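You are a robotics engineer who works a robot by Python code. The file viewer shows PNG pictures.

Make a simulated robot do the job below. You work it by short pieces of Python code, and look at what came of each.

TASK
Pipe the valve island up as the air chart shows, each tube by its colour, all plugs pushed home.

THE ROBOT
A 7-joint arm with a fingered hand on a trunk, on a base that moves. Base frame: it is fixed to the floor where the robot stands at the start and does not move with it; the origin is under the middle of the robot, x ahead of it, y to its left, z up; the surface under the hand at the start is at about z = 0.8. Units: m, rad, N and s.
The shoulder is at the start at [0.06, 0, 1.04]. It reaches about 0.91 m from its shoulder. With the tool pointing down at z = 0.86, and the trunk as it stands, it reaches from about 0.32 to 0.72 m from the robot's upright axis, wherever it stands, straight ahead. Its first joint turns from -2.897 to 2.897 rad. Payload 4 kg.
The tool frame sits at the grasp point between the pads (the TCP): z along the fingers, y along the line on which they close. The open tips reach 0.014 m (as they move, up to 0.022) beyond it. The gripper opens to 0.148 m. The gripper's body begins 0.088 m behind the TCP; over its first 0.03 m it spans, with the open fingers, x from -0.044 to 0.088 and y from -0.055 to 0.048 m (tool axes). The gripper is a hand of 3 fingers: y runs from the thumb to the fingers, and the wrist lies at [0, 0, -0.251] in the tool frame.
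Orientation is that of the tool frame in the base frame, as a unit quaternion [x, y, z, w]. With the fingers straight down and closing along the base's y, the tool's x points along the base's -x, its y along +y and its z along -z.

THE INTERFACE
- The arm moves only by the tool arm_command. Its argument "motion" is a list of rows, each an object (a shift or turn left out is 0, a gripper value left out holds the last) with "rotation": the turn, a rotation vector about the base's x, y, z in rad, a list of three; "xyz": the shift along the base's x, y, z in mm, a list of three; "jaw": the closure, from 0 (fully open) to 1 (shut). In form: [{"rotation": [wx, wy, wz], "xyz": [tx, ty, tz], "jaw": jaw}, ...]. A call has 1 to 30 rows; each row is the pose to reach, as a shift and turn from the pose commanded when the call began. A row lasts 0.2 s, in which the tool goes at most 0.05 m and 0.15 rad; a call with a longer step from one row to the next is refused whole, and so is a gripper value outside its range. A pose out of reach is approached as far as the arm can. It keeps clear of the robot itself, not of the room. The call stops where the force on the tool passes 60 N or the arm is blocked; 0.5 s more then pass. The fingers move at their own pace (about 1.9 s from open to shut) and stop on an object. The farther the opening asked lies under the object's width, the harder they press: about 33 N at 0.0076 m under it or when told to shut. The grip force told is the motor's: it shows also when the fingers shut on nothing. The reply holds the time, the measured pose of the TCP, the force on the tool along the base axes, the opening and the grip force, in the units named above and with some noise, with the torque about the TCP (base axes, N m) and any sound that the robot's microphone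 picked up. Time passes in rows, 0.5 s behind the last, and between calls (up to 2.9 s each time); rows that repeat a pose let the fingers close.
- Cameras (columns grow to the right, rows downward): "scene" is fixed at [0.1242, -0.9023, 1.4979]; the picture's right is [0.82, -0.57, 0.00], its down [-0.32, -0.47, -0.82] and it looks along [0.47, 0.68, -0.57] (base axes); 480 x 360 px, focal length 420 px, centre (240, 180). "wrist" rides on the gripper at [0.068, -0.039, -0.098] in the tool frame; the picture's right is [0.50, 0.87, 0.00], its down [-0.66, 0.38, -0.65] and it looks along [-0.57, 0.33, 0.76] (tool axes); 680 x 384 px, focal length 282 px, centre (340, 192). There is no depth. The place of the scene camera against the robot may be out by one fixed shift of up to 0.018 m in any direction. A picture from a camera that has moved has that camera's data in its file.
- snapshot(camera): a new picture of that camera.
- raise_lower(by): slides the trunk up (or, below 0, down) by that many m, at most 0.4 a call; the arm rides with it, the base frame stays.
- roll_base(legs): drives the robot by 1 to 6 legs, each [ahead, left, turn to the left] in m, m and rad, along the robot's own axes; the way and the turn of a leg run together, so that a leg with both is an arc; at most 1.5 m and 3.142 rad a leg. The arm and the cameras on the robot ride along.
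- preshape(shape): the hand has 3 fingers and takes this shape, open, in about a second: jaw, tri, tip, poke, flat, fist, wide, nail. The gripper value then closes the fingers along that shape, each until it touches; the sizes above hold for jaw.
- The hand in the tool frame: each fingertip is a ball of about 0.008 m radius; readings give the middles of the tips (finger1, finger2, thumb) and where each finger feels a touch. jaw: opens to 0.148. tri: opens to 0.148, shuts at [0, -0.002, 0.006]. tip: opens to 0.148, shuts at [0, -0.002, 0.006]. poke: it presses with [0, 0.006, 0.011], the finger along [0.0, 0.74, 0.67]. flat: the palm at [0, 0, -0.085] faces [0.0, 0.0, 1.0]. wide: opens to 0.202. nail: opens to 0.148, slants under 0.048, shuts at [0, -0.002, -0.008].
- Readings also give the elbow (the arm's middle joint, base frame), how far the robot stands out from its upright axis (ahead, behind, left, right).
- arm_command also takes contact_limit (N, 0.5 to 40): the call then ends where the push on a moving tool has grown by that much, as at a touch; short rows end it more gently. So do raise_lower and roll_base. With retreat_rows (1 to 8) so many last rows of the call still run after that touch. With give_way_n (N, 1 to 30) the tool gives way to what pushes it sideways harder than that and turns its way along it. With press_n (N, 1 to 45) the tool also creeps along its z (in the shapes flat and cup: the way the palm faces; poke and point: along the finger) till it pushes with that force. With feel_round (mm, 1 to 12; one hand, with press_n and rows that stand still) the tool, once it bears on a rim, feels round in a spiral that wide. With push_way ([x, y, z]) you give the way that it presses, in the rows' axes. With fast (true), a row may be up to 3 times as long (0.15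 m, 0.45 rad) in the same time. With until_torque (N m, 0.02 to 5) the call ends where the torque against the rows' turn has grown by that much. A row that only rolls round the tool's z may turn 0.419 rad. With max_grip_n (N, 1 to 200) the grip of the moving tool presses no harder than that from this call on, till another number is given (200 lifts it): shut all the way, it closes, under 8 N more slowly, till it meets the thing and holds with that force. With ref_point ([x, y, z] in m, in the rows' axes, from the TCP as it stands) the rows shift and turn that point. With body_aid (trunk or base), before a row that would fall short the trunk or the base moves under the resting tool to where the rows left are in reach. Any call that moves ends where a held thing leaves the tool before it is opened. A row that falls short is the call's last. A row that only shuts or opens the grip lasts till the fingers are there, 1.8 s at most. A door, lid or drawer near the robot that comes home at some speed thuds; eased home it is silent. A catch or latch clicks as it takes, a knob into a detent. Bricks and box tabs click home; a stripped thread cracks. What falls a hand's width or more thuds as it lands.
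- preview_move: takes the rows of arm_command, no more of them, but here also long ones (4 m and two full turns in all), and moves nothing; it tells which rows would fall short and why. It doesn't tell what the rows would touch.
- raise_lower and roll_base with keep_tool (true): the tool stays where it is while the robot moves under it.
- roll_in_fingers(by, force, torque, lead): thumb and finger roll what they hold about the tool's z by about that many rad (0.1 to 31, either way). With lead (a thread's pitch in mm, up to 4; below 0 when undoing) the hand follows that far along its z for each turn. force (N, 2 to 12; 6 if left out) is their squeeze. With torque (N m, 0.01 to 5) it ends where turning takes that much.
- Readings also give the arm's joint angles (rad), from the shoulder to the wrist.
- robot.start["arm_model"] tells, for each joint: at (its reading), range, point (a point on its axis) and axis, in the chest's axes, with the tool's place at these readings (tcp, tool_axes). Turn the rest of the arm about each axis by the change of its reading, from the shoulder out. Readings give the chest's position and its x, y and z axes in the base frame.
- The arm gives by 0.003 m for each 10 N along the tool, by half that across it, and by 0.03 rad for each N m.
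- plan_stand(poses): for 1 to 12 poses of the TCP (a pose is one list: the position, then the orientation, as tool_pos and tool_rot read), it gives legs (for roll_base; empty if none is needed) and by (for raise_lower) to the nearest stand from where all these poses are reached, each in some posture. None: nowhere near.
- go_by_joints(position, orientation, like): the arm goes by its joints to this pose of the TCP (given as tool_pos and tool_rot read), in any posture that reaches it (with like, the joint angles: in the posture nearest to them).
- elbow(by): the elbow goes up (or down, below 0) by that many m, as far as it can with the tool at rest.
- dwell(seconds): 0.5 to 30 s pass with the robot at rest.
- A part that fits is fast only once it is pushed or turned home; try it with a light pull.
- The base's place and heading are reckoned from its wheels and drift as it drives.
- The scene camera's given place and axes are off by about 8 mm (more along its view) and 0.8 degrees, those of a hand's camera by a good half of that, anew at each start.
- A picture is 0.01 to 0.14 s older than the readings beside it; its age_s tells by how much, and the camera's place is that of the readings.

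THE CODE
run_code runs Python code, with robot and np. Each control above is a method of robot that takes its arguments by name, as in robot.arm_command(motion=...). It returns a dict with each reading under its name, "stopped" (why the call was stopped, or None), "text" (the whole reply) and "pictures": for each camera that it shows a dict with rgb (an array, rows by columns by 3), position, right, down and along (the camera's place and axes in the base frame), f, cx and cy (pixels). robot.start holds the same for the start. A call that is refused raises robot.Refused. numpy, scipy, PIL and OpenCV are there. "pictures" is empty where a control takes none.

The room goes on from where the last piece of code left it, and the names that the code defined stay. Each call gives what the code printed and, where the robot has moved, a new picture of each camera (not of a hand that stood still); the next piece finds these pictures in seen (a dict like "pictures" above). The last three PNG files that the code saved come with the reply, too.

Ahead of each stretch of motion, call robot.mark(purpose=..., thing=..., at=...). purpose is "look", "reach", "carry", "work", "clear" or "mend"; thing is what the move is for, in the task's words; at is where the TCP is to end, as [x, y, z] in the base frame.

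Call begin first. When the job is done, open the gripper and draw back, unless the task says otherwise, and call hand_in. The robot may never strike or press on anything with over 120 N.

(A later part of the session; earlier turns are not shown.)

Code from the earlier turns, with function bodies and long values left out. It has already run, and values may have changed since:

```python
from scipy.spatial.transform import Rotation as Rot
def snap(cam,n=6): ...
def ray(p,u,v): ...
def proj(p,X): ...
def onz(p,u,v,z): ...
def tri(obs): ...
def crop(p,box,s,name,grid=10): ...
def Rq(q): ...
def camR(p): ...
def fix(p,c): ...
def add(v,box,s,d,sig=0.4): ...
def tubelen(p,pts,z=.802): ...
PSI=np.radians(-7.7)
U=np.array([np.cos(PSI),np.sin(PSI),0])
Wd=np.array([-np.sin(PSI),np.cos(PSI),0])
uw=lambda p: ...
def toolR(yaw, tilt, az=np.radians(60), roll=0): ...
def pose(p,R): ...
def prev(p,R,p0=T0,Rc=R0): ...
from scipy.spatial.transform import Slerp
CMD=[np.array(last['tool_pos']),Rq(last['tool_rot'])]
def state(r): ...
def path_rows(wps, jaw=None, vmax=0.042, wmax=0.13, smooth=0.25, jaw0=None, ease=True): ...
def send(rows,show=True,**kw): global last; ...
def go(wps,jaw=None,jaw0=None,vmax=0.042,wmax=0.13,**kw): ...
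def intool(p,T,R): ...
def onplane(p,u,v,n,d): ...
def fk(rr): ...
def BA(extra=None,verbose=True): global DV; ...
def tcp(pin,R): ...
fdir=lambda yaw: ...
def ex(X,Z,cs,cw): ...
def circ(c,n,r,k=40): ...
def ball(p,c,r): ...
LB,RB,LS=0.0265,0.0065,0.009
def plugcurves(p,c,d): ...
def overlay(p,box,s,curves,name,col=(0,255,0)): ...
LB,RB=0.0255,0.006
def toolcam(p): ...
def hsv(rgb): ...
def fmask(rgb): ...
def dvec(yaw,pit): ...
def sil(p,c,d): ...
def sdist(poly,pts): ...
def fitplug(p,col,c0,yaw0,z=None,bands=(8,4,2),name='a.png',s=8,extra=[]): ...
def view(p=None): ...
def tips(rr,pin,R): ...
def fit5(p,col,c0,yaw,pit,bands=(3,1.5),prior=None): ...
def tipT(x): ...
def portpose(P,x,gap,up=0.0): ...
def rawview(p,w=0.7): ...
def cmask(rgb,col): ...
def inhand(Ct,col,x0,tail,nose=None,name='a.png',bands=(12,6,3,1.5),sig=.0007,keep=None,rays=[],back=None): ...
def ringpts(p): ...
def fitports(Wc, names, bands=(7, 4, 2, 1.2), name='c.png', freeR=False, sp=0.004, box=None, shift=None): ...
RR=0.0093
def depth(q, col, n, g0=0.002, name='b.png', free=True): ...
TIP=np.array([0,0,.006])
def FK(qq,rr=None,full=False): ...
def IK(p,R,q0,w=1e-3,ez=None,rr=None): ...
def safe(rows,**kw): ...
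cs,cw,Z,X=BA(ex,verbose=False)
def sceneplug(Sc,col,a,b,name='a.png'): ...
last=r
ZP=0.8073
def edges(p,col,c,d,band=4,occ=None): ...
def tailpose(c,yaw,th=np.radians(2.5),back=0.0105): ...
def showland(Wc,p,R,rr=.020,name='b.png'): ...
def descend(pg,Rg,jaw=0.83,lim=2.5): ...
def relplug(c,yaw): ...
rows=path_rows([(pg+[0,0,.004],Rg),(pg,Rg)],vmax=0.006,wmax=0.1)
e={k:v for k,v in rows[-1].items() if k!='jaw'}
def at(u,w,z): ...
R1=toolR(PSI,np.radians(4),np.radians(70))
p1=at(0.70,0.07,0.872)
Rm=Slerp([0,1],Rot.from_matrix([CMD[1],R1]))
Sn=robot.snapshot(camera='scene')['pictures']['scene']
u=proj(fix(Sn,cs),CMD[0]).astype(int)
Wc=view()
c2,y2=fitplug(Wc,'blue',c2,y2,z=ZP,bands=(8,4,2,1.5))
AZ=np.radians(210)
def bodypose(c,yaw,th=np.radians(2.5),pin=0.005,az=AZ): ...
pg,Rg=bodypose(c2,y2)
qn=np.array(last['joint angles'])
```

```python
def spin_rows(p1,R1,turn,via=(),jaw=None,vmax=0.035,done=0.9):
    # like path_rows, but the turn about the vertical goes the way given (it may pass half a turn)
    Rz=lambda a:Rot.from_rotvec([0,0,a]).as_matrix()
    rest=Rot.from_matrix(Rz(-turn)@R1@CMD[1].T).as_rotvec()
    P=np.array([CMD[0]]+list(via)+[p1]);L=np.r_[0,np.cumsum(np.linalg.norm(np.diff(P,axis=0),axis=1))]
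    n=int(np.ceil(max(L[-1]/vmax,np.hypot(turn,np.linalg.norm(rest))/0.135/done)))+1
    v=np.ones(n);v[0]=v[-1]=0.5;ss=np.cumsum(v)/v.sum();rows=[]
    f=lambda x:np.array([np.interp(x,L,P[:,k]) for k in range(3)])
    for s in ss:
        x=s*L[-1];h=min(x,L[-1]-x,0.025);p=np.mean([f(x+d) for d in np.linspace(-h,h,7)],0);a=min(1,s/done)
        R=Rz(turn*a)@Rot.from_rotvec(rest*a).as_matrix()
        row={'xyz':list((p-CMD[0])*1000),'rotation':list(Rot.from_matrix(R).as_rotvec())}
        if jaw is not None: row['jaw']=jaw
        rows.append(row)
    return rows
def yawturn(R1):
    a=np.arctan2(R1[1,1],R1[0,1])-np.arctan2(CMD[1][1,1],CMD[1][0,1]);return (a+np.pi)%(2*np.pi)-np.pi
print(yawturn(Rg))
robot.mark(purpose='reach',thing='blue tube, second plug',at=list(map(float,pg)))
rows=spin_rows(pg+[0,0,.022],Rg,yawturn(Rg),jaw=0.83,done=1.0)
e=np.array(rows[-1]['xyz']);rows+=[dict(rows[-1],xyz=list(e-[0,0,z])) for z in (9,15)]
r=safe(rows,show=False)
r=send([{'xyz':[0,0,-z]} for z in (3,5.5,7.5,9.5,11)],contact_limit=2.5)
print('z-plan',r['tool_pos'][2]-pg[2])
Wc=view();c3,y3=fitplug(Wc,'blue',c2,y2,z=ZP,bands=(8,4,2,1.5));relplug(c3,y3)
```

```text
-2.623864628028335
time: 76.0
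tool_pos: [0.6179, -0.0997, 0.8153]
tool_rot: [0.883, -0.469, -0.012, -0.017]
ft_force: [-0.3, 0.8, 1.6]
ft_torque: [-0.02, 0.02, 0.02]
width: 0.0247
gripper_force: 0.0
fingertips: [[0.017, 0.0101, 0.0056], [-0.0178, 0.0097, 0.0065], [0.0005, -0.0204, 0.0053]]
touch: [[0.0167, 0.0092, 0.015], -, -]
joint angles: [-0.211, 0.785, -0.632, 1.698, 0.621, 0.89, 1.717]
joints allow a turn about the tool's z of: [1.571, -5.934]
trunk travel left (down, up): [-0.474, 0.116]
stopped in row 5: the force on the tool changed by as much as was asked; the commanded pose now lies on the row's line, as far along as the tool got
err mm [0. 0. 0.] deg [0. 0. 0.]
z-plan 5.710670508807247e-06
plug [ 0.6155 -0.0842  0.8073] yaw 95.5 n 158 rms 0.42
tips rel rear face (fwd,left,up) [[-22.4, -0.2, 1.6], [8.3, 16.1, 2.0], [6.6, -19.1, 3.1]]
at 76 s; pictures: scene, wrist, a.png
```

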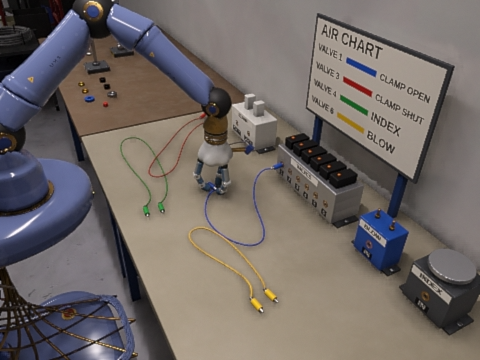

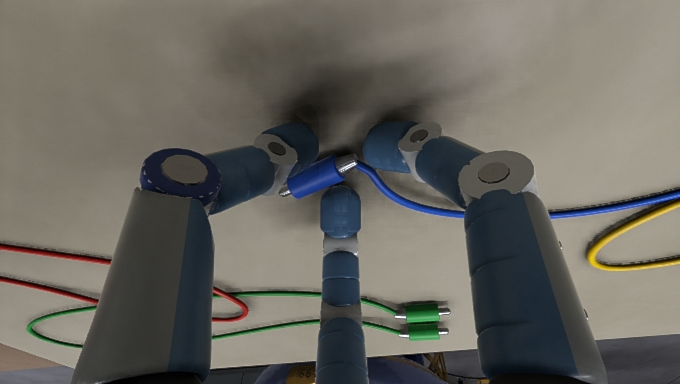

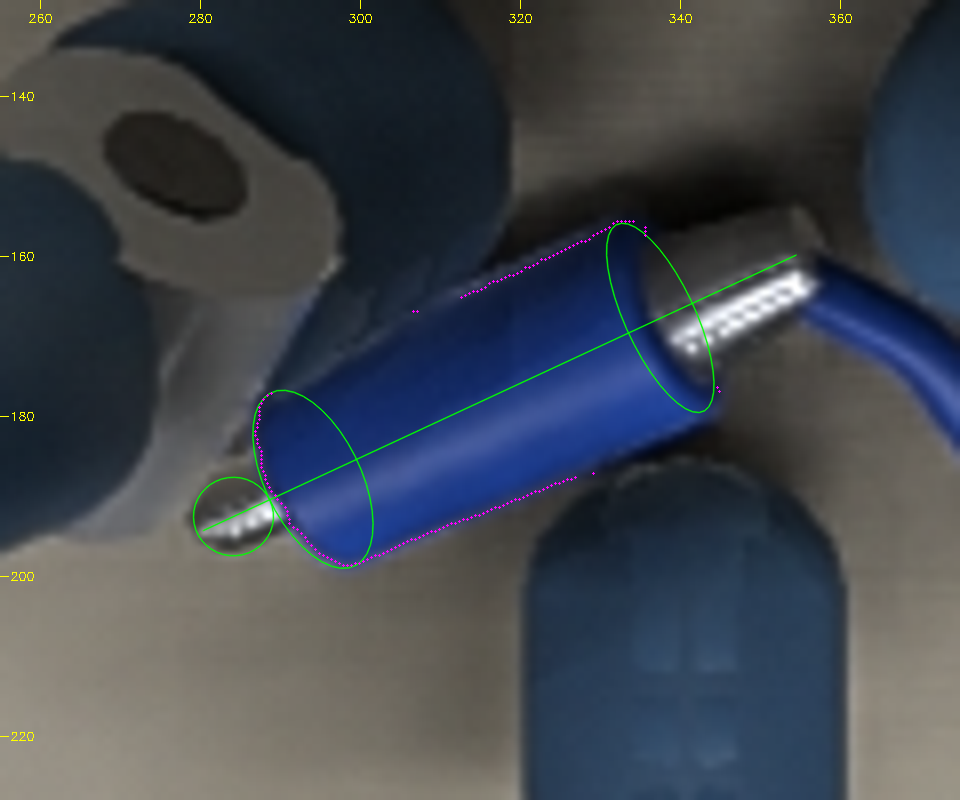

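```python
l=np.cross([0,0,1],fdir(y3));d=list(l*1.2+fdir(y3)*0.5+[0,0,-1.0])
r=send([{'xyz':d},{'xyz':d,'jaw':1.0},{'xyz':d},{'xyz':d}],max_grip_n=5)
Wc=view();crop(Wc,(250,110,420,240),7,'a.png',20);
```

```text
time: 77.7
tool_pos: [0.618, -0.0989, 0.8161]
tool_rot: [0.883, -0.469, -0.012, -0.017]
ft_force: [1.1, -0.5, 2.0]
mean force: [0.06, -0.67, 1.88]
ft_torque: [-0.01, -0.01, 0.07]
width: 0.0096
gripper_force: 0.9
fingertips: [[0.0047, 0.0035, 0.006], [-0.0146, 0.0082, 0.0068], [0.0002, -0.0144, 0.0057]]
touch: [[0.0039, 0.002, 0.0149], -, -]
joint angles: [-0.213, 0.784, -0.632, 1.703, 0.621, 0.887, 1.716]
joints allow a turn about the tool's z of: [1.571, -5.934]
trunk travel left (down, up): [-0.474, 0.116]
err mm [1.3 0.4 1.8] deg [0. 0. 0.]
at 78 s; pictures: scene, wrist, a.png
```

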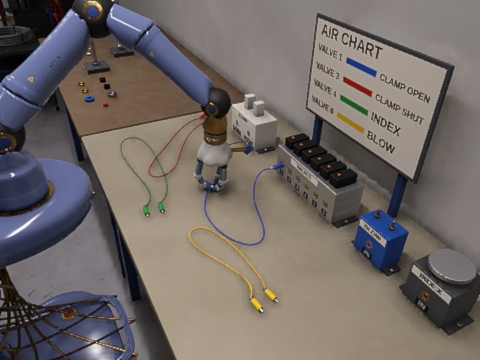

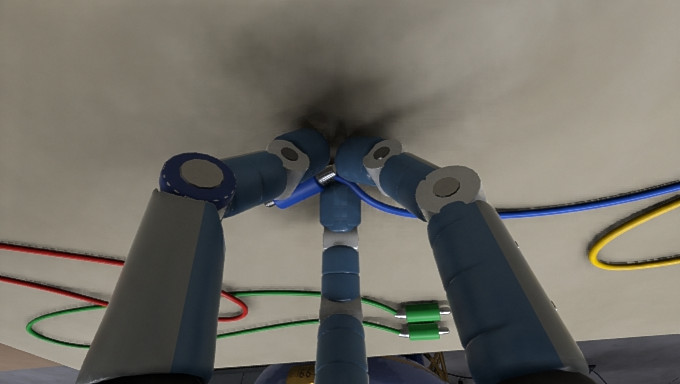

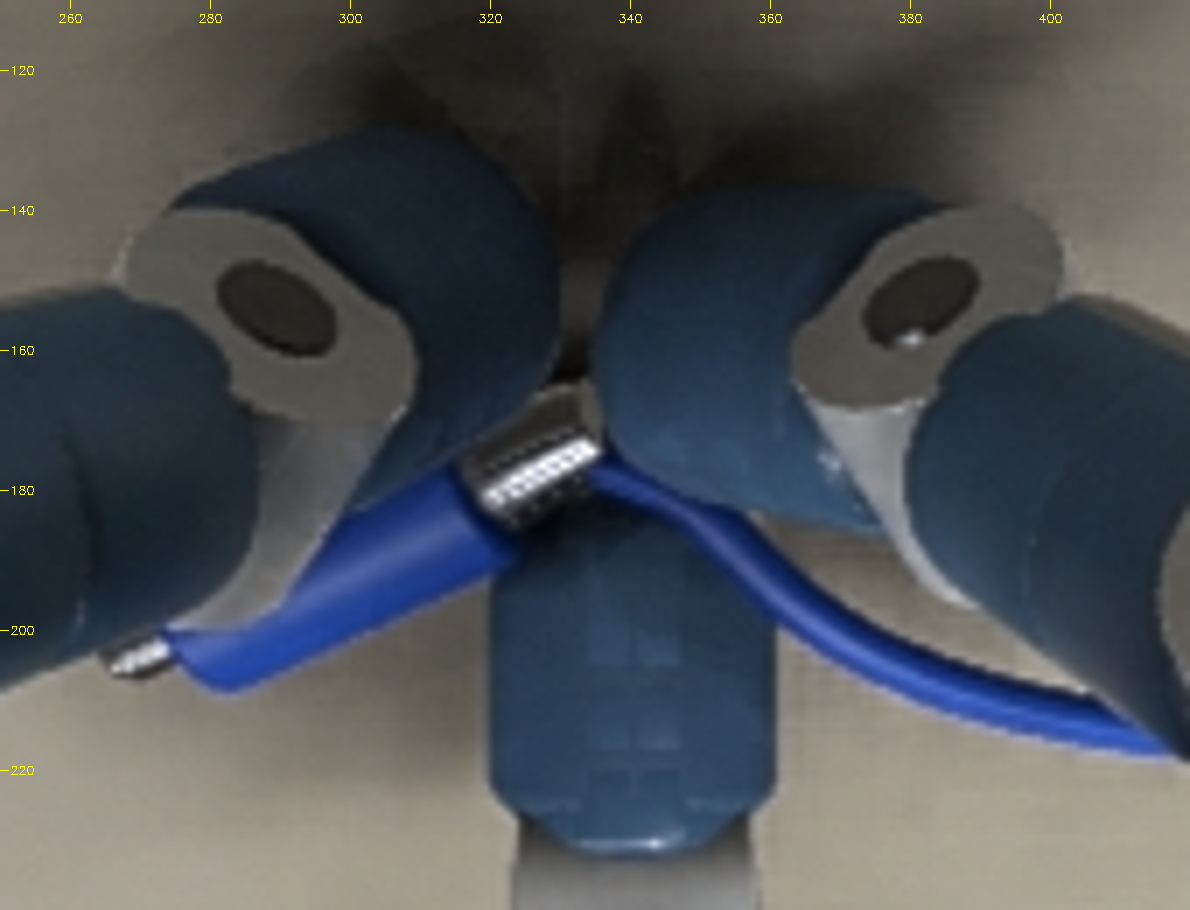

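```python
r=robot.dwell(seconds=1.0);last=r;print(r['text'])
Wc=view();crop(Wc,(250,110,420,240),7,'a.png',20);
```

```text
time: 79.2
tool_pos: [0.618, -0.0986, 0.8157]
tool_rot: [0.883, -0.469, -0.013, -0.019]
ft_force: [-0.2, 0.7, 0.8]
mean force: [-0.01, 0.53, 0.52]
ft_torque: [-0.01, 0.01, -0.02]
width: 0.0056
gripper_force: 3.3
shape: jaw
fingertips: [[0.0028, 0.0013, 0.0059], [-0.0121, 0.0057, 0.0049], [0.0007, -0.0108, 0.005]]
touch: [-, [-0.0136, -0.0018, 0.0069], -]
joint angles: [-0.213, 0.784, -0.63, 1.703, 0.621, 0.887, 1.716]
elbow: [0.4213, 0.0676, 1.2547]
trunk travel left (down, up): [-0.474, 0.116]
robot x, y, heading: [0.1022, 0.0719, -0.134]
stands out: [0.638, 0.353, 0.318, 0.311]
chest position: [0.1026, 0.0746, 1.0388]
chest axes: [[0.9913, -0.1316, -0.0001], [0.1316, 0.9913, -0.0001], [0.0001, 0.0001, 1.0]]
at 79 s; pictures: scene, wrist, a.png
```

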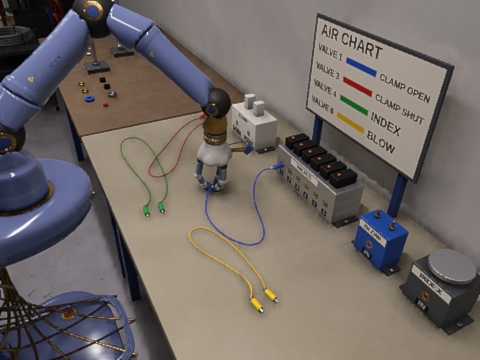

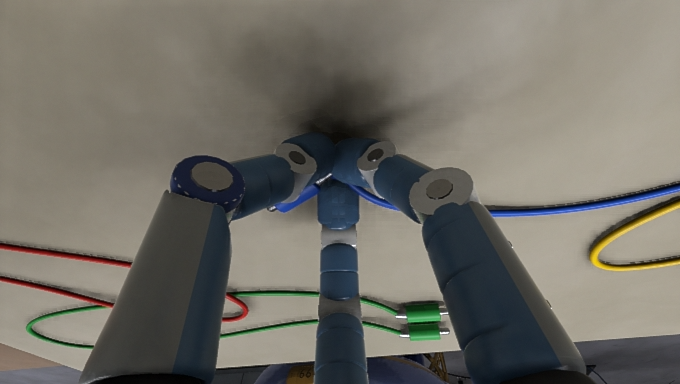

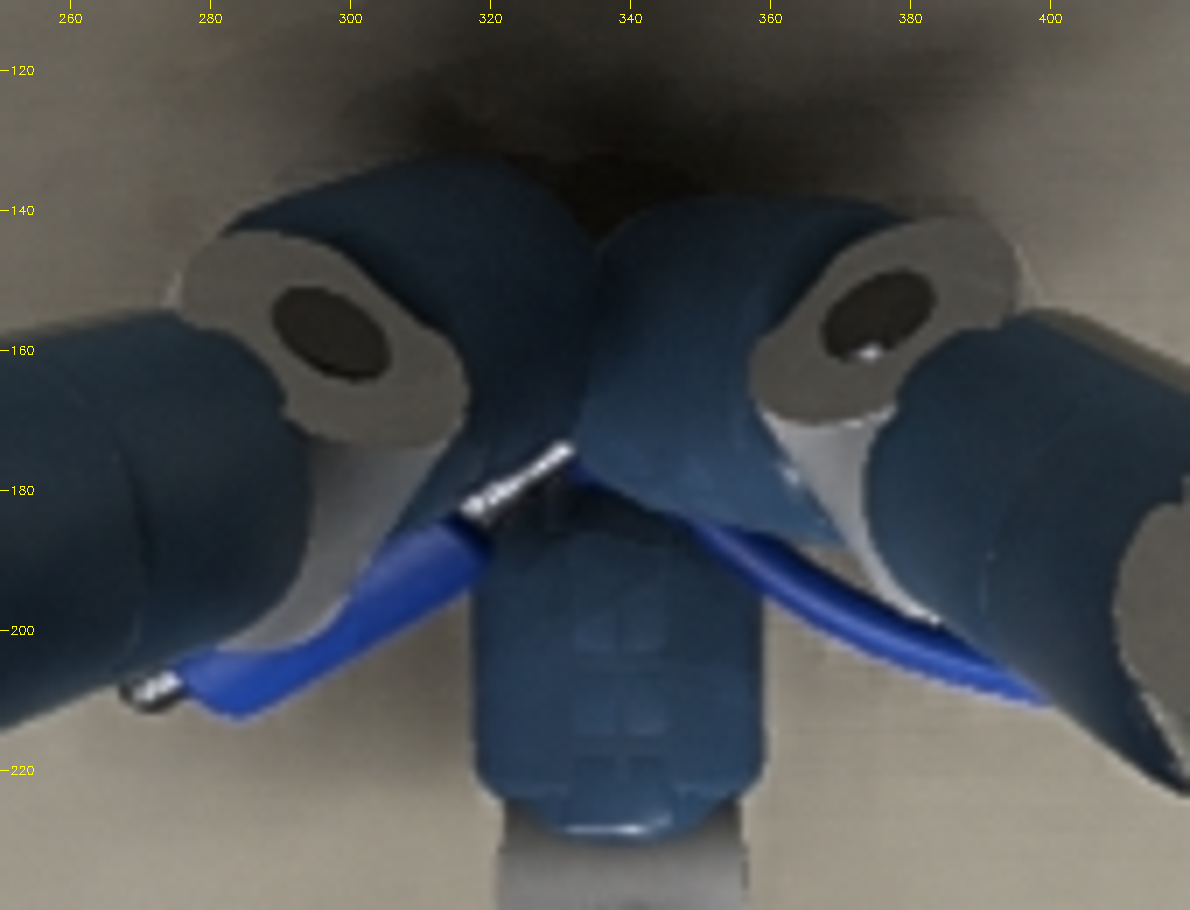

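```python
robot.mark(purpose='carry',thing='blue tube, second plug to clamp OPEN',at=list(map(float,CMD[0]+[0,0,.02])))
r=send([{'xyz':[0,0,z]} for z in (2,6,12,20)],max_grip_n=7)
Wc=view();crop(Wc,(250,110,420,240),7,'a.png',20);
Sn=robot.snapshot(camera='scene')['pictures']['scene'];u=proj(fix(Sn,cs),CMD[0]).astype(int);crop(Sn,(u[0]-30,u[1]-25,u[0]+30,u[1]+25),14,'b.png');
```

```text
time: 80.3
tool_pos: [0.6159, -0.0988, 0.8358]
tool_rot: [0.883, -0.469, -0.013, -0.019]
ft_force: [-0.1, 0.3, -0.1]
ft_torque: [0.02, 0.0, -0.03]
width: 0.0057
gripper_force: 3.0
fingertips: [[0.0028, 0.0013, 0.0059], [-0.0121, 0.0057, 0.0049], [0.0007, -0.0108, 0.005]]
touch: [-, [-0.0148, 0.0004, 0.0094], -]
joint angles: [-0.227, 0.747, -0.653, 1.702, 0.595, 0.922, 1.733]
joints allow a turn about the tool's z of: [1.571, -5.934]
trunk travel left (down, up): [-0.474, 0.116]
err mm [-0.8  0.5  1.5] deg [ 0.26 -0.01 -0.  ]
at 80 s; pictures: scene, wrist, a.png, b.png
```

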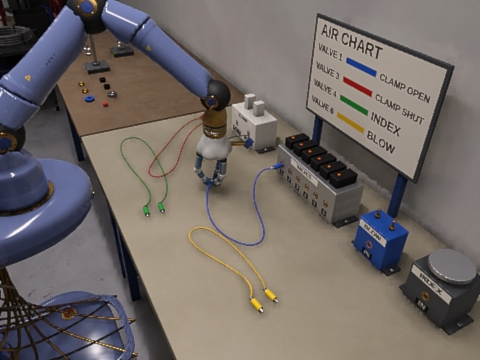

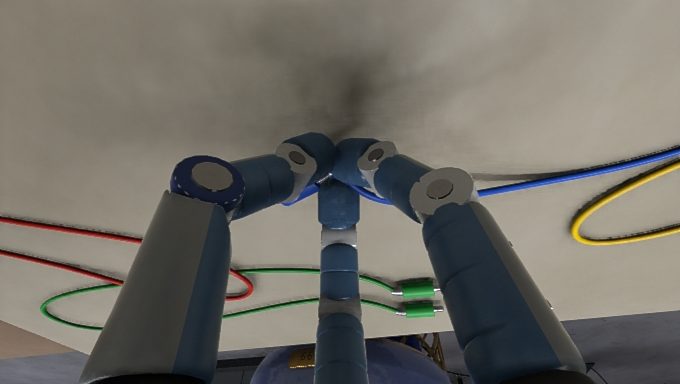

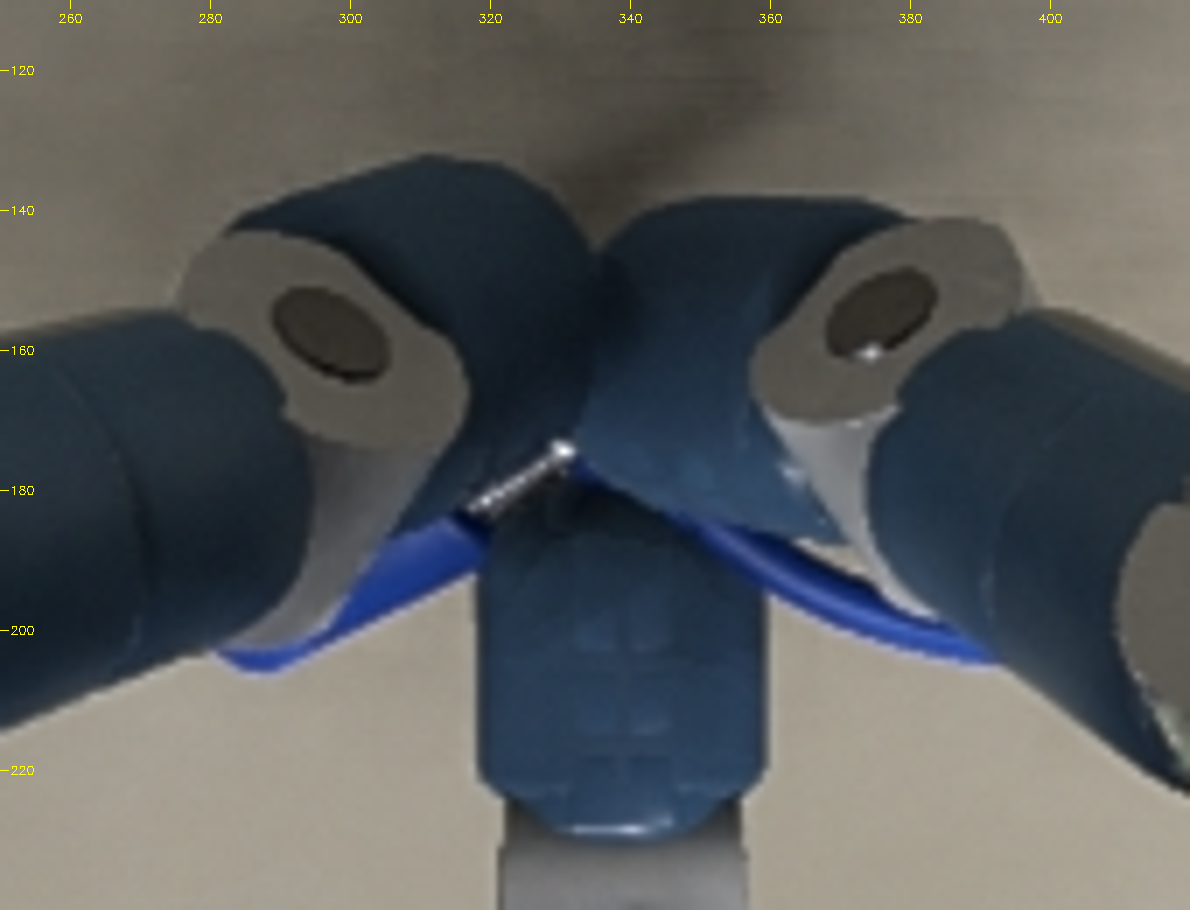

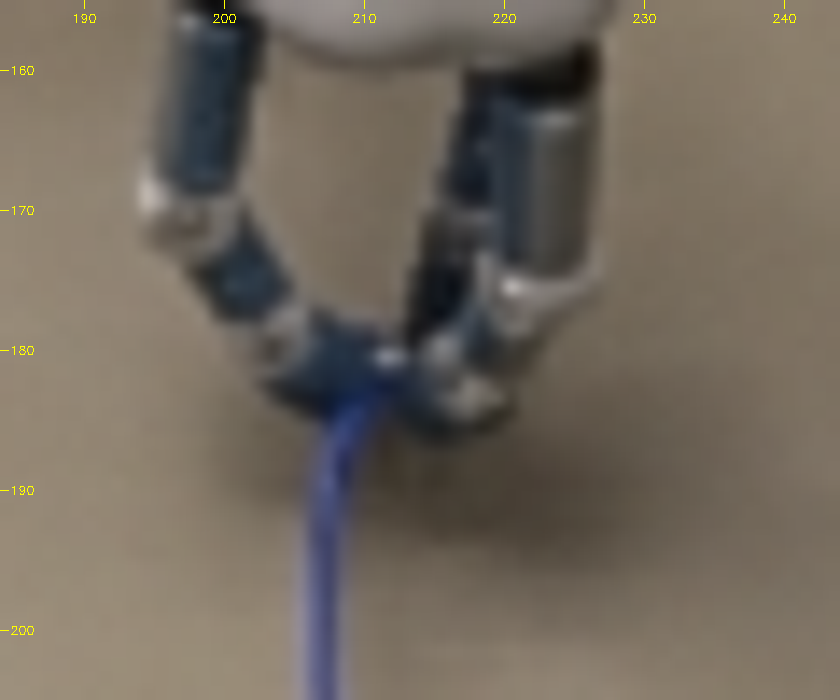

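```python
def spin_rows(p1,R1,turn,via=(),jaw=None,vmax=0.035,done=0.9,wmax=0.135):
    Rz=lambda a:Rot.from_rotvec([0,0,a]).as_matrix()
    rest=Rot.from_matrix(Rz(-turn)@R1@CMD[1].T).as_rotvec()
    P=np.array([CMD[0]]+list(via)+[p1]);L=np.r_[0,np.cumsum(np.linalg.norm(np.diff(P,axis=0),axis=1))]
    n=int(np.ceil(max(L[-1]/vmax,np.hypot(turn,np.linalg.norm(rest))/wmax/done)))+1
    v=np.ones(n);v[0]=v[-1]=0.5;ss=np.cumsum(v)/v.sum();rows=[];prev=np.zeros(3)
    f=lambda x:np.array([np.interp(x,L,P[:,k]) for k in range(3)])
    for s in ss:
        x=s*L[-1];h=min(x,L[-1]-x,0.025);p=np.mean([f(x+d) for d in np.linspace(-h,h,7)],0);a=min(1,s/done)
        rv=Rot.from_matrix(Rz(turn*a)@Rot.from_rotvec(rest*a).as_matrix()).as_rotvec();m=np.linalg.norm(rv)
        if m>1e-6:
            alt=rv*(1-2*np.pi/m)
            if np.linalg.norm(alt-prev)<np.linalg.norm(rv-prev): rv=alt
        prev=rv;row={'xyz':list((p-CMD[0])*1000),'rotation':list(rv)}
        if jaw is not None: row['jaw']=jaw
        rows.append(row)
    return rows
az=np.radians(208);el=np.radians(12);PINCH=np.array([-.0057,-.0026,.0075])
HX=np.r_[PINCH+dvec(az,el)*(.005+LB/2),az,el]
p1,R1=portpose(X['cR'],HX,0.035)
tn=yawturn(R1)%(2*np.pi);print(np.degrees(tn))
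rows=spin_rows(p1,R1,tn,via=[CMD[0]+[0.01,0.01,.10],p1-U*.06+[0,0,.08]],wmax=0.26,done=0.85)
print(len(rows),robot.preview_move(motion=rows)['text'])
robot.mark(purpose='carry',thing='blue tube, second plug to clamp OPEN',at=list(map(float,p1)))
r=safe(rows,fast=True,max_grip_n=14)
Wc=view();crop(Wc,(200,110,420,300),6,'a.png',20);
Sn=robot.snapshot(camera='scene')['pictures']['scene'];u=proj(fix(Sn,cs),CMD[0]).astype(int);crop(Sn,(u[0]-25,u[1]-25,u[0]+35,u[1]+25),18,'b.png');
```

```text
255.74793859121138
22 every row is in reach
fingertips at the last pose, as now bent (base frame): [[0.748, 0.048, 0.851], [0.76, 0.058, 0.854], [0.755, 0.038, 0.854]]
time: 85.2
tool_pos: [0.7502, 0.0481, 0.8573]
tool_rot: [-0.175, 0.979, -0.033, 0.1]
ft_force: [0.5, 0.7, -0.7]
ft_torque: [-0.03, 0.01, 0.01]
width: 0.0053
gripper_force: 5.3
fingertips: [[0.0028, 0.0013, 0.0059], [-0.0111, 0.0043, 0.005], [0.0007, -0.0108, 0.005]]
touch: [-, [-0.0123, -0.0007, 0.0132], -]
joint angles: [0.073, 0.754, 0.279, 1.466, -0.316, 0.75, -1.733]
joints allow a turn about the tool's z of: [5.585, -1.745]
trunk travel left (down, up): [-0.474, 0.116]
err mm [-0.  -0.   0.4] deg [-0.09 -0.08 -0.04]
at 85 s; pictures: scene, wrist, a.png, b.png
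```

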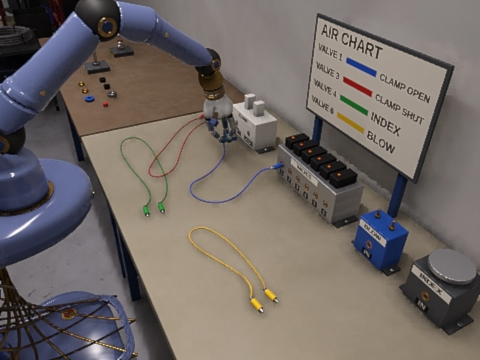

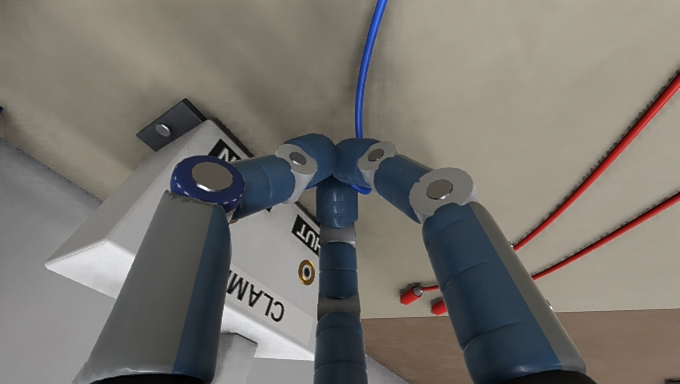

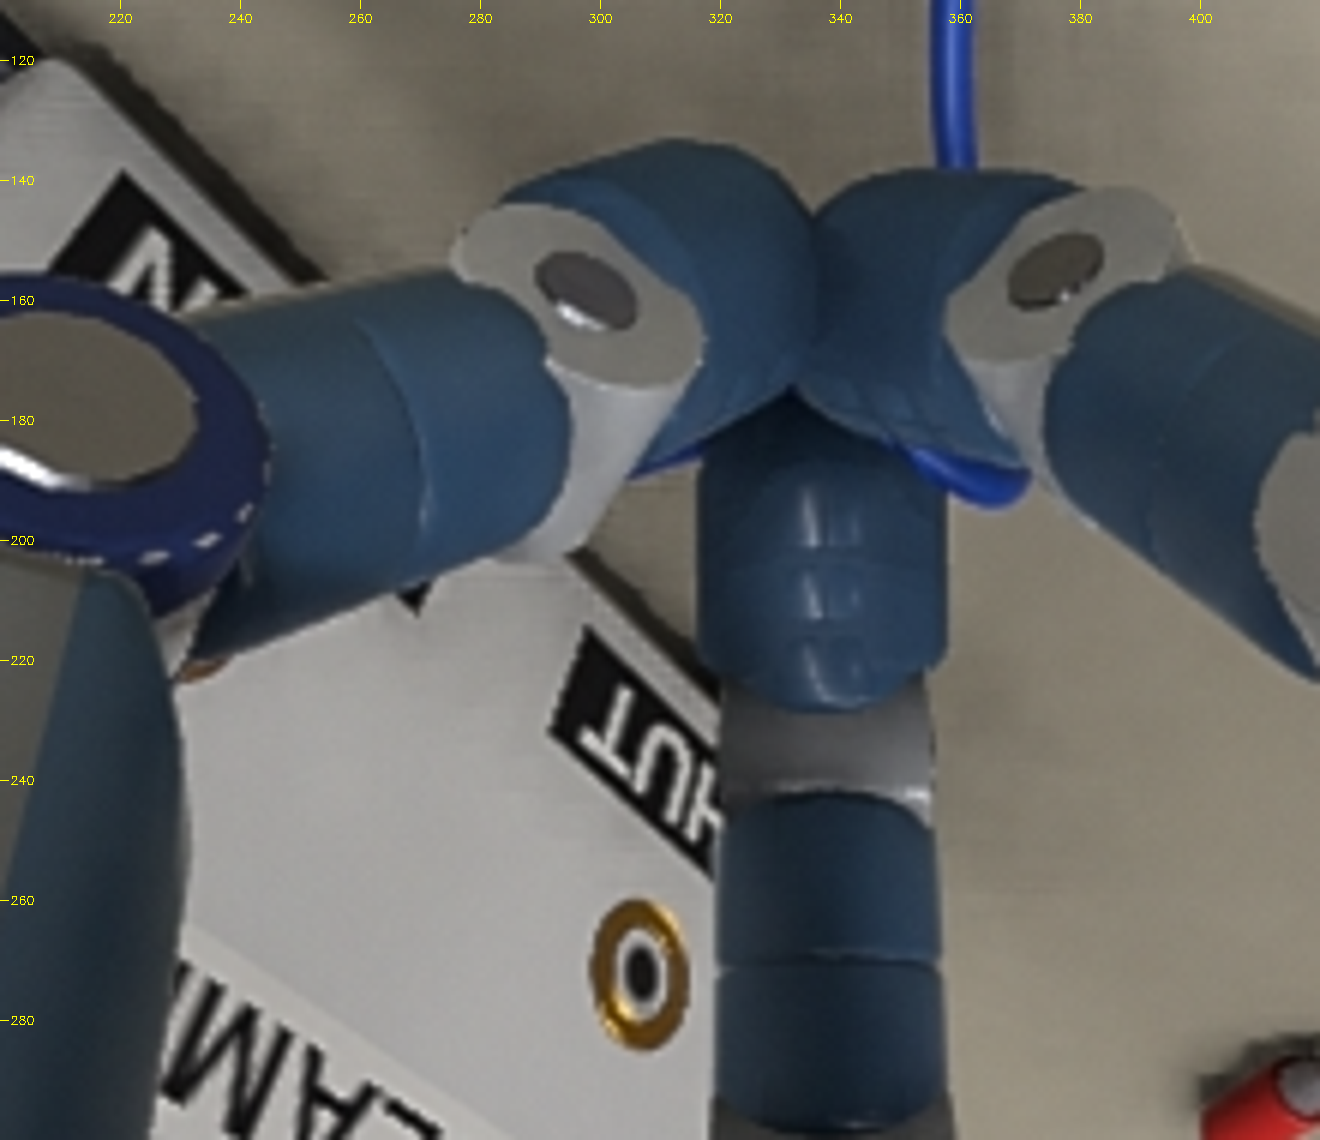

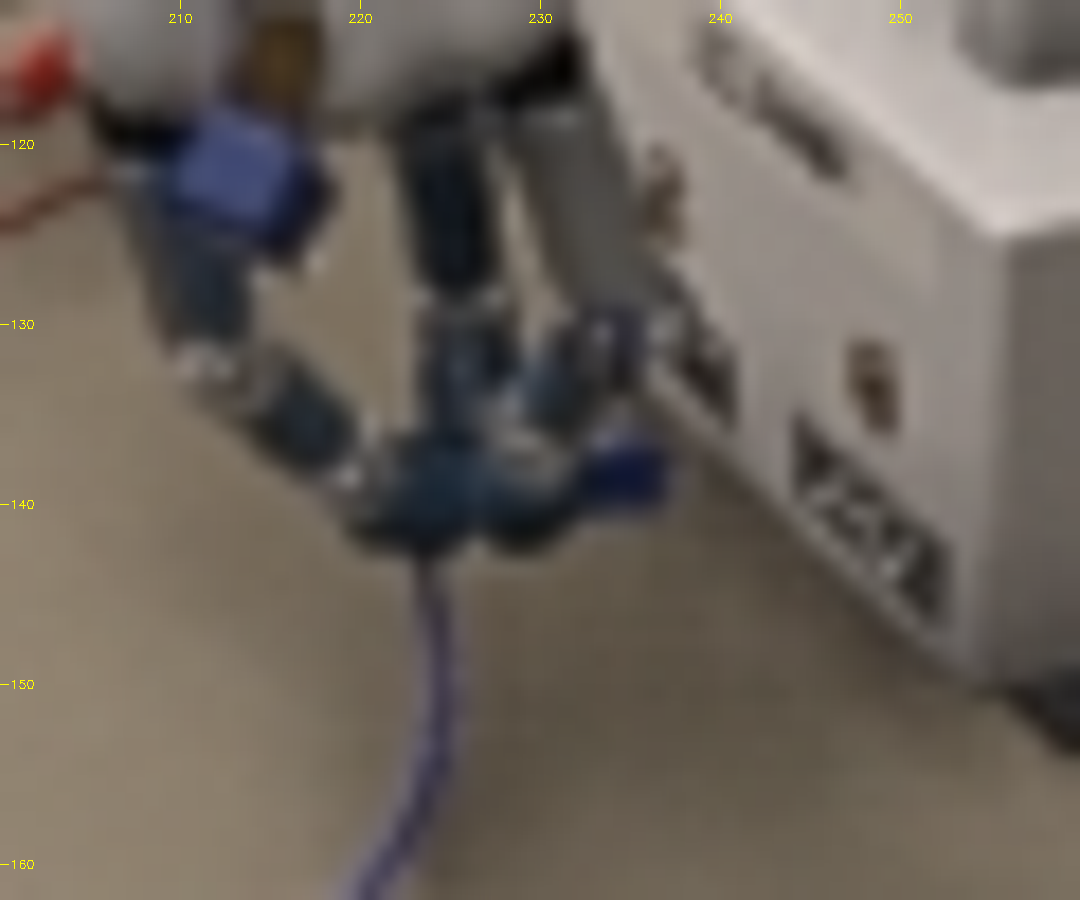

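```python
import inspect
from PIL import Image
rw=robot.snapshot(camera='wrist'); rs=robot.snapshot(camera='scene')
Wp=rw['pictures']['wrist']; Sp=rs['pictures']['scene']
print(rs['text'])
Image.fromarray(Wp['rgb']).resize((1360,768),Image.LANCZOS).save('a.png')
crop(Sp,(205,105,275,160),14,'b.png')
crop(Wp,(240,150,400,300),6,'c.png')
```

```text
taken
at 85 s; pictures: a.png, b.png, c.png
```

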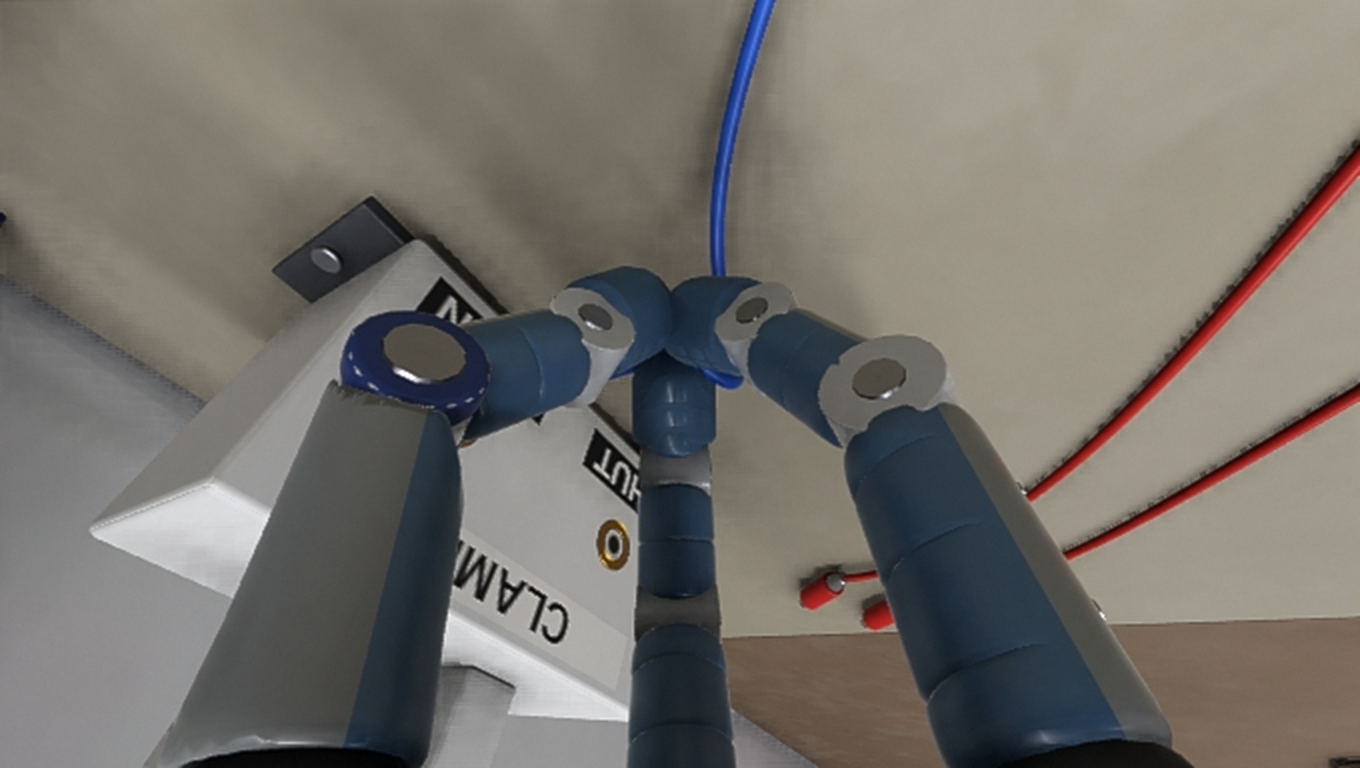

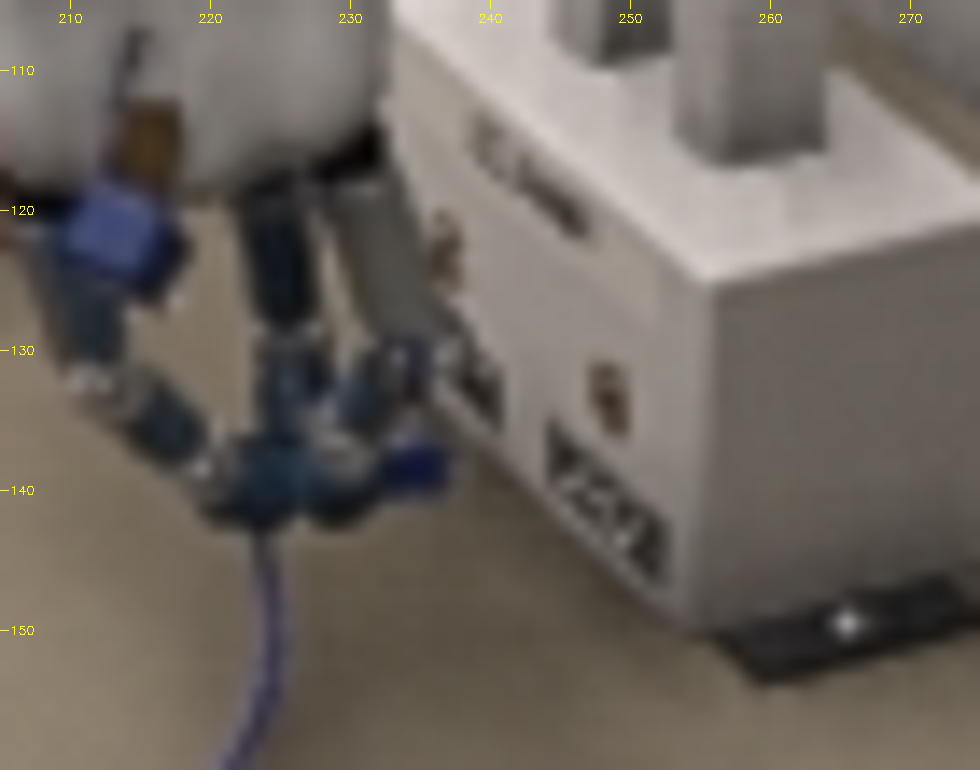

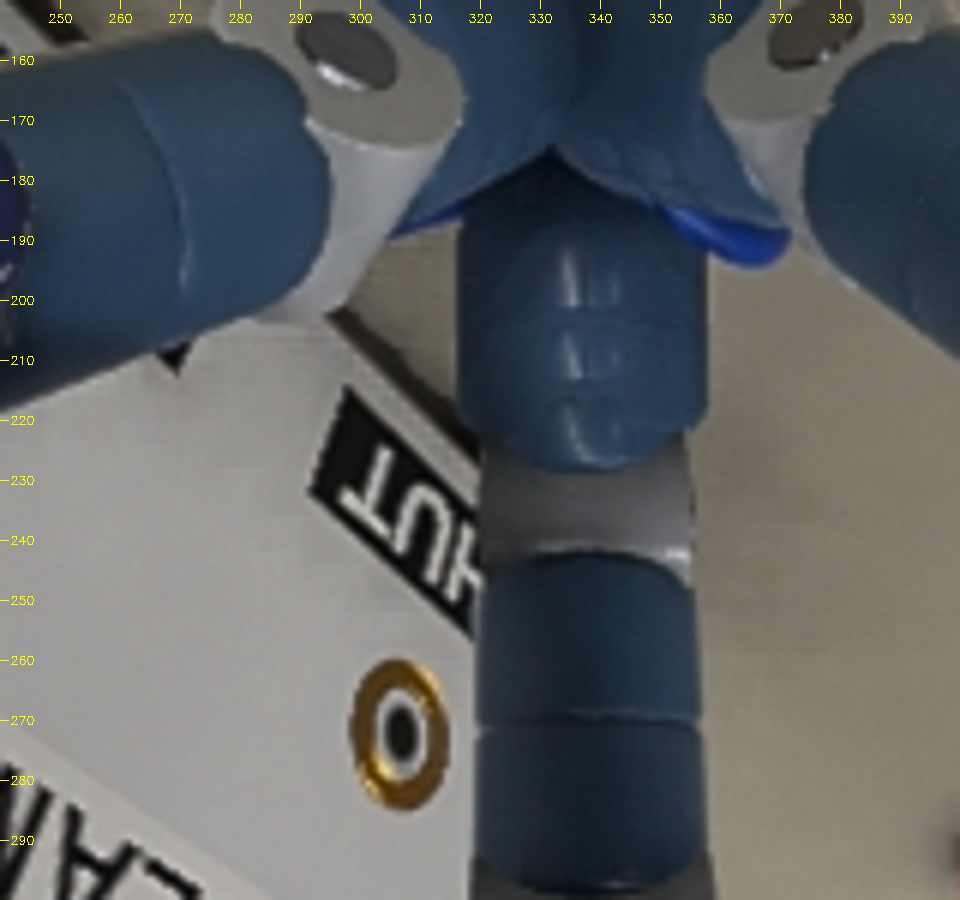

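```python
Sc=fix(Sp,cs); Wv=view(Wp)
T,R=CMD
print('ports in scene',proj(Sc,X['cR']),proj(Sc,X['cL']))
print('cL in wrist',proj(Wv,X['cL']),proj(Wv,X['cR']))
def hx(az,el,back=0.005,pin=PINCH):
    d=dvec(np.radians(az),np.radians(el))
    return pin+d*(back+LB/2),d
print(dvec(np.radians(208),np.radians(12)))
tips=np.array([[2.8,1.3,5.9],[-11.1,4.3,5.0],[0.7,-10.8,5.0]])/1000
for el in (12,20,28,36):
    c,d=hx(208,el)
    cb=T+R@c; db=R@d
    print(el,'scene front',np.round(proj(Sc,cb+db*LB/2),1),'tip',np.round(proj(Sc,cb+db*(LB/2+LS)),1),'dir',np.round(db,3))
c,d=hx(208,22)
cur=plugcurves(Sc,T+R@c,R@d)+[ball(Sc,T+R@t,0.008) for t in tips]+[circ(X['cR'],U,RR),circ(X['cL'],U,RR)]
try:
    overlay(Sc,(210,115,260,155),20,cur,'a.png')
except Exception as e:
    print('err',e); print([np.shape(k) for k in cur])
```

```text
ports in scene [248.5426 133.5817] [237.0611 122.8787]
cL in wrist [308.1693 271.8806] [229.6006 206.9962]
[-0.8637 -0.4592  0.2079]
12 scene front [236.2 136.5] tip [238.8 135.9] dir [ 0.991 -0.134 -0.   ]
20 scene front [236.1 137.7] tip [238.6 137.5] dir [ 0.981 -0.133 -0.139]
28 scene front [235.9 138.9] tip [238.3 139. ] dir [ 0.953 -0.129 -0.276]
36 scene front [235.4 140.1] tip [237.7 140.6] dir [ 0.905 -0.122 -0.407]
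at 85 s; pictures: a.png
```

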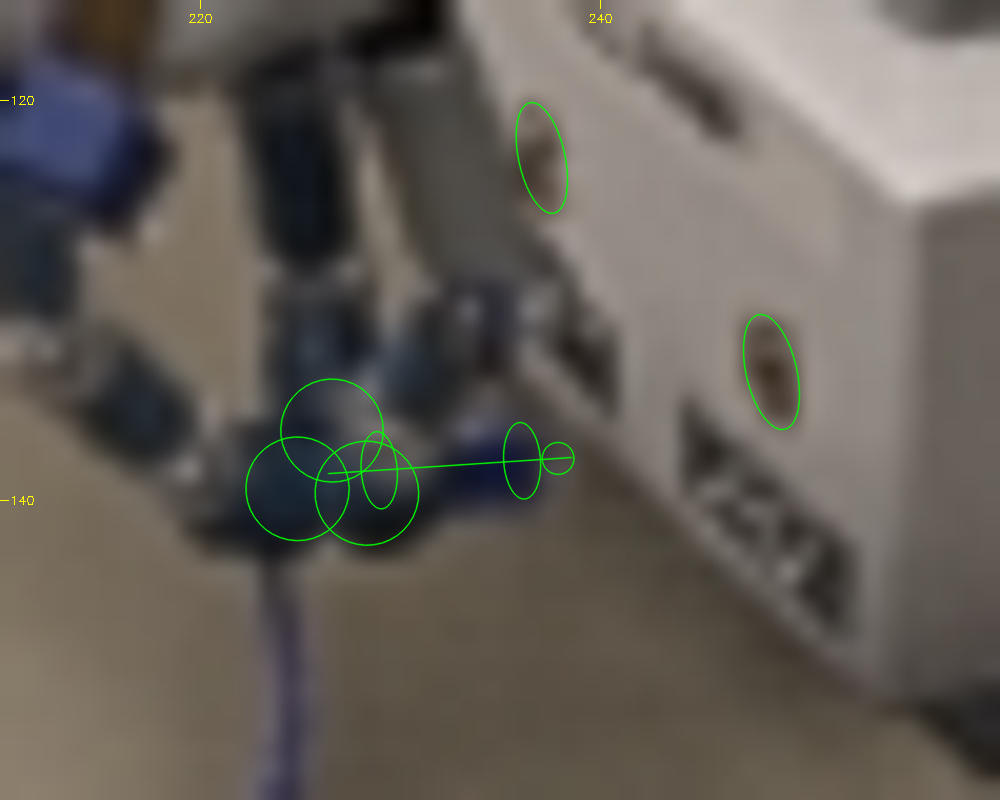

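```python
Ct=toolcam(Wp)
print(Ct['position'],Ct['along'])
rgb=Wp['rgb'].astype(float)
np.set_printoptions(linewidth=200)
bl=rgb[...,2]-rgb[...,0]
print('B-R');print(np.arange(302,320))
for v in range(181,193): print(v,np.round(bl[v,302:320]).astype(int))
def silv(az,el,pin=PINCH,us=(306,316)):
    c,d=hx(az,el,pin=pin)
    # tangent planes through the camera
    C=Ct['position']; m=(c-C)-((c-C)@d)*d; D=np.linalg.norm(m); m/=D; n=np.cross(d,m)
    out=[]
    for s in (1,-1):
        a=np.arcsin(RB/D); off=RB*(s*n*np.cos(a)-m*np.sin(a))
        p0=proj(Ct,c+off-d*LB/2); p1=proj(Ct,c+off+d*LB/2)
        out.append((p0,p1))
    p0,p1=max(out,key=lambda o:o[0][1])
    return [round(p0[1]+(u-p0[0])*(p1[1]-p0[1])/(p1[0]-p0[0]),1) for u in us],np.round(p0),np.round(p1),np.round(proj(Ct,c+d*(LB/2+LS)))
for az in (200,208,216):
    for el in (12,18,24,30):
        print(az,el,silv(az,el))
crop(Wp,(290,170,330,205),24,'a.png')
```

```text
[ 0.0653 -0.0394 -0.0989] [-0.5665  0.3347  0.753 ]
B-R
[302 303 304 305 306 307 308 309 310 311 312 313 314 315 316 317 318 319]
181 [ 6  6  7  8  8  8 13 21 34 43 48 47 44 39 35 33 31 29]
182 [ 6  7  8  8  7  9 17 28 40 46 47 45 41 37 34 31 27 23]
183 [ 7  6  7  7  8 12 22 34 43 45 45 43 41 39 36 31 25 21]
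184 [ 6  6  7  7 10 18 28 38 43 45 45 46 47 46 40 32 24 21]
185 [ 6  6  7 10 15 25 35 41 44 45 48 52 52 48 40 30 24 21]
186 [ 5  6  8 14 24 34 41 45 47 48 48 46 41 34 28 23 22 22]
187 [ 5  7 11 20 32 40 44 43 41 36 31 25 16 10 11 16 21 22]
188 [ 6  7 15 25 33 35 32 25 18 11  5 -1 -5 -6  4 14 20 22]
189 [  6   8  13  18  19  14   7   1  -5  -9 -11 -14 -14  -9   3  14  20  22]
190 [  4   3   3   1  -2  -6 -11 -14 -15 -16 -16 -16 -15  -8   4  16  21  22]
191 [  0  -4  -8 -11 -13 -15 -16 -17 -17 -16 -16 -16 -14  -7   5  15  21  22]
192 [ -5 -10 -12 -15 -16 -16 -16 -17 -17 -17 -17 -16 -14  -6   5  16  21  22]
200 12 ([np.float64(196.8), np.float64(192.0)], array([328., 186.]), array([293., 203.]), array([278., 198.]))
200 18 ([np.float64(194.1), np.float64(190.2)], array([328., 186.]), array([294., 199.]), array([280., 192.]))
200 24 ([np.float64(191.2), np.float64(188.4)], array([327., 185.]), array([295., 194.]), array([283., 187.]))
200 30 ([np.float64(188.2), np.float64(186.4)], array([326., 185.]), array([297., 190.]), array([286., 181.]))
208 12 ([np.float64(192.4), np.float64(189.1)], array([326., 186.]), array([286., 199.]), array([271., 192.]))
208 18 ([np.float64(190.0), np.float64(187.6)], array([325., 185.]), array([288., 194.]), array([273., 187.]))
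208 24 ([np.float64(187.6), np.float64(186.1)], array([324., 185.]), array([289., 190.]), array([277., 181.]))
208 30 ([np.float64(185.0), np.float64(184.5)], array([324., 184.]), array([291., 186.]), array([280., 176.]))
216 12 ([np.float64(188.8), np.float64(186.9)], array([324., 185.]), array([280., 194.]), array([264., 185.]))
216 18 ([np.float64(186.7), np.float64(185.6)], array([323., 185.]), array([282., 190.]), array([268., 180.]))
216 24 ([np.float64(184.6), np.float64(184.2)], array([322., 184.]), array([284., 185.]), array([271., 175.]))
216 30 ([np.float64(182.3), np.float64(182.9)], array([322., 183.]), array([286., 181.]), array([275., 170.]))
at 85 s; pictures: a.png
```

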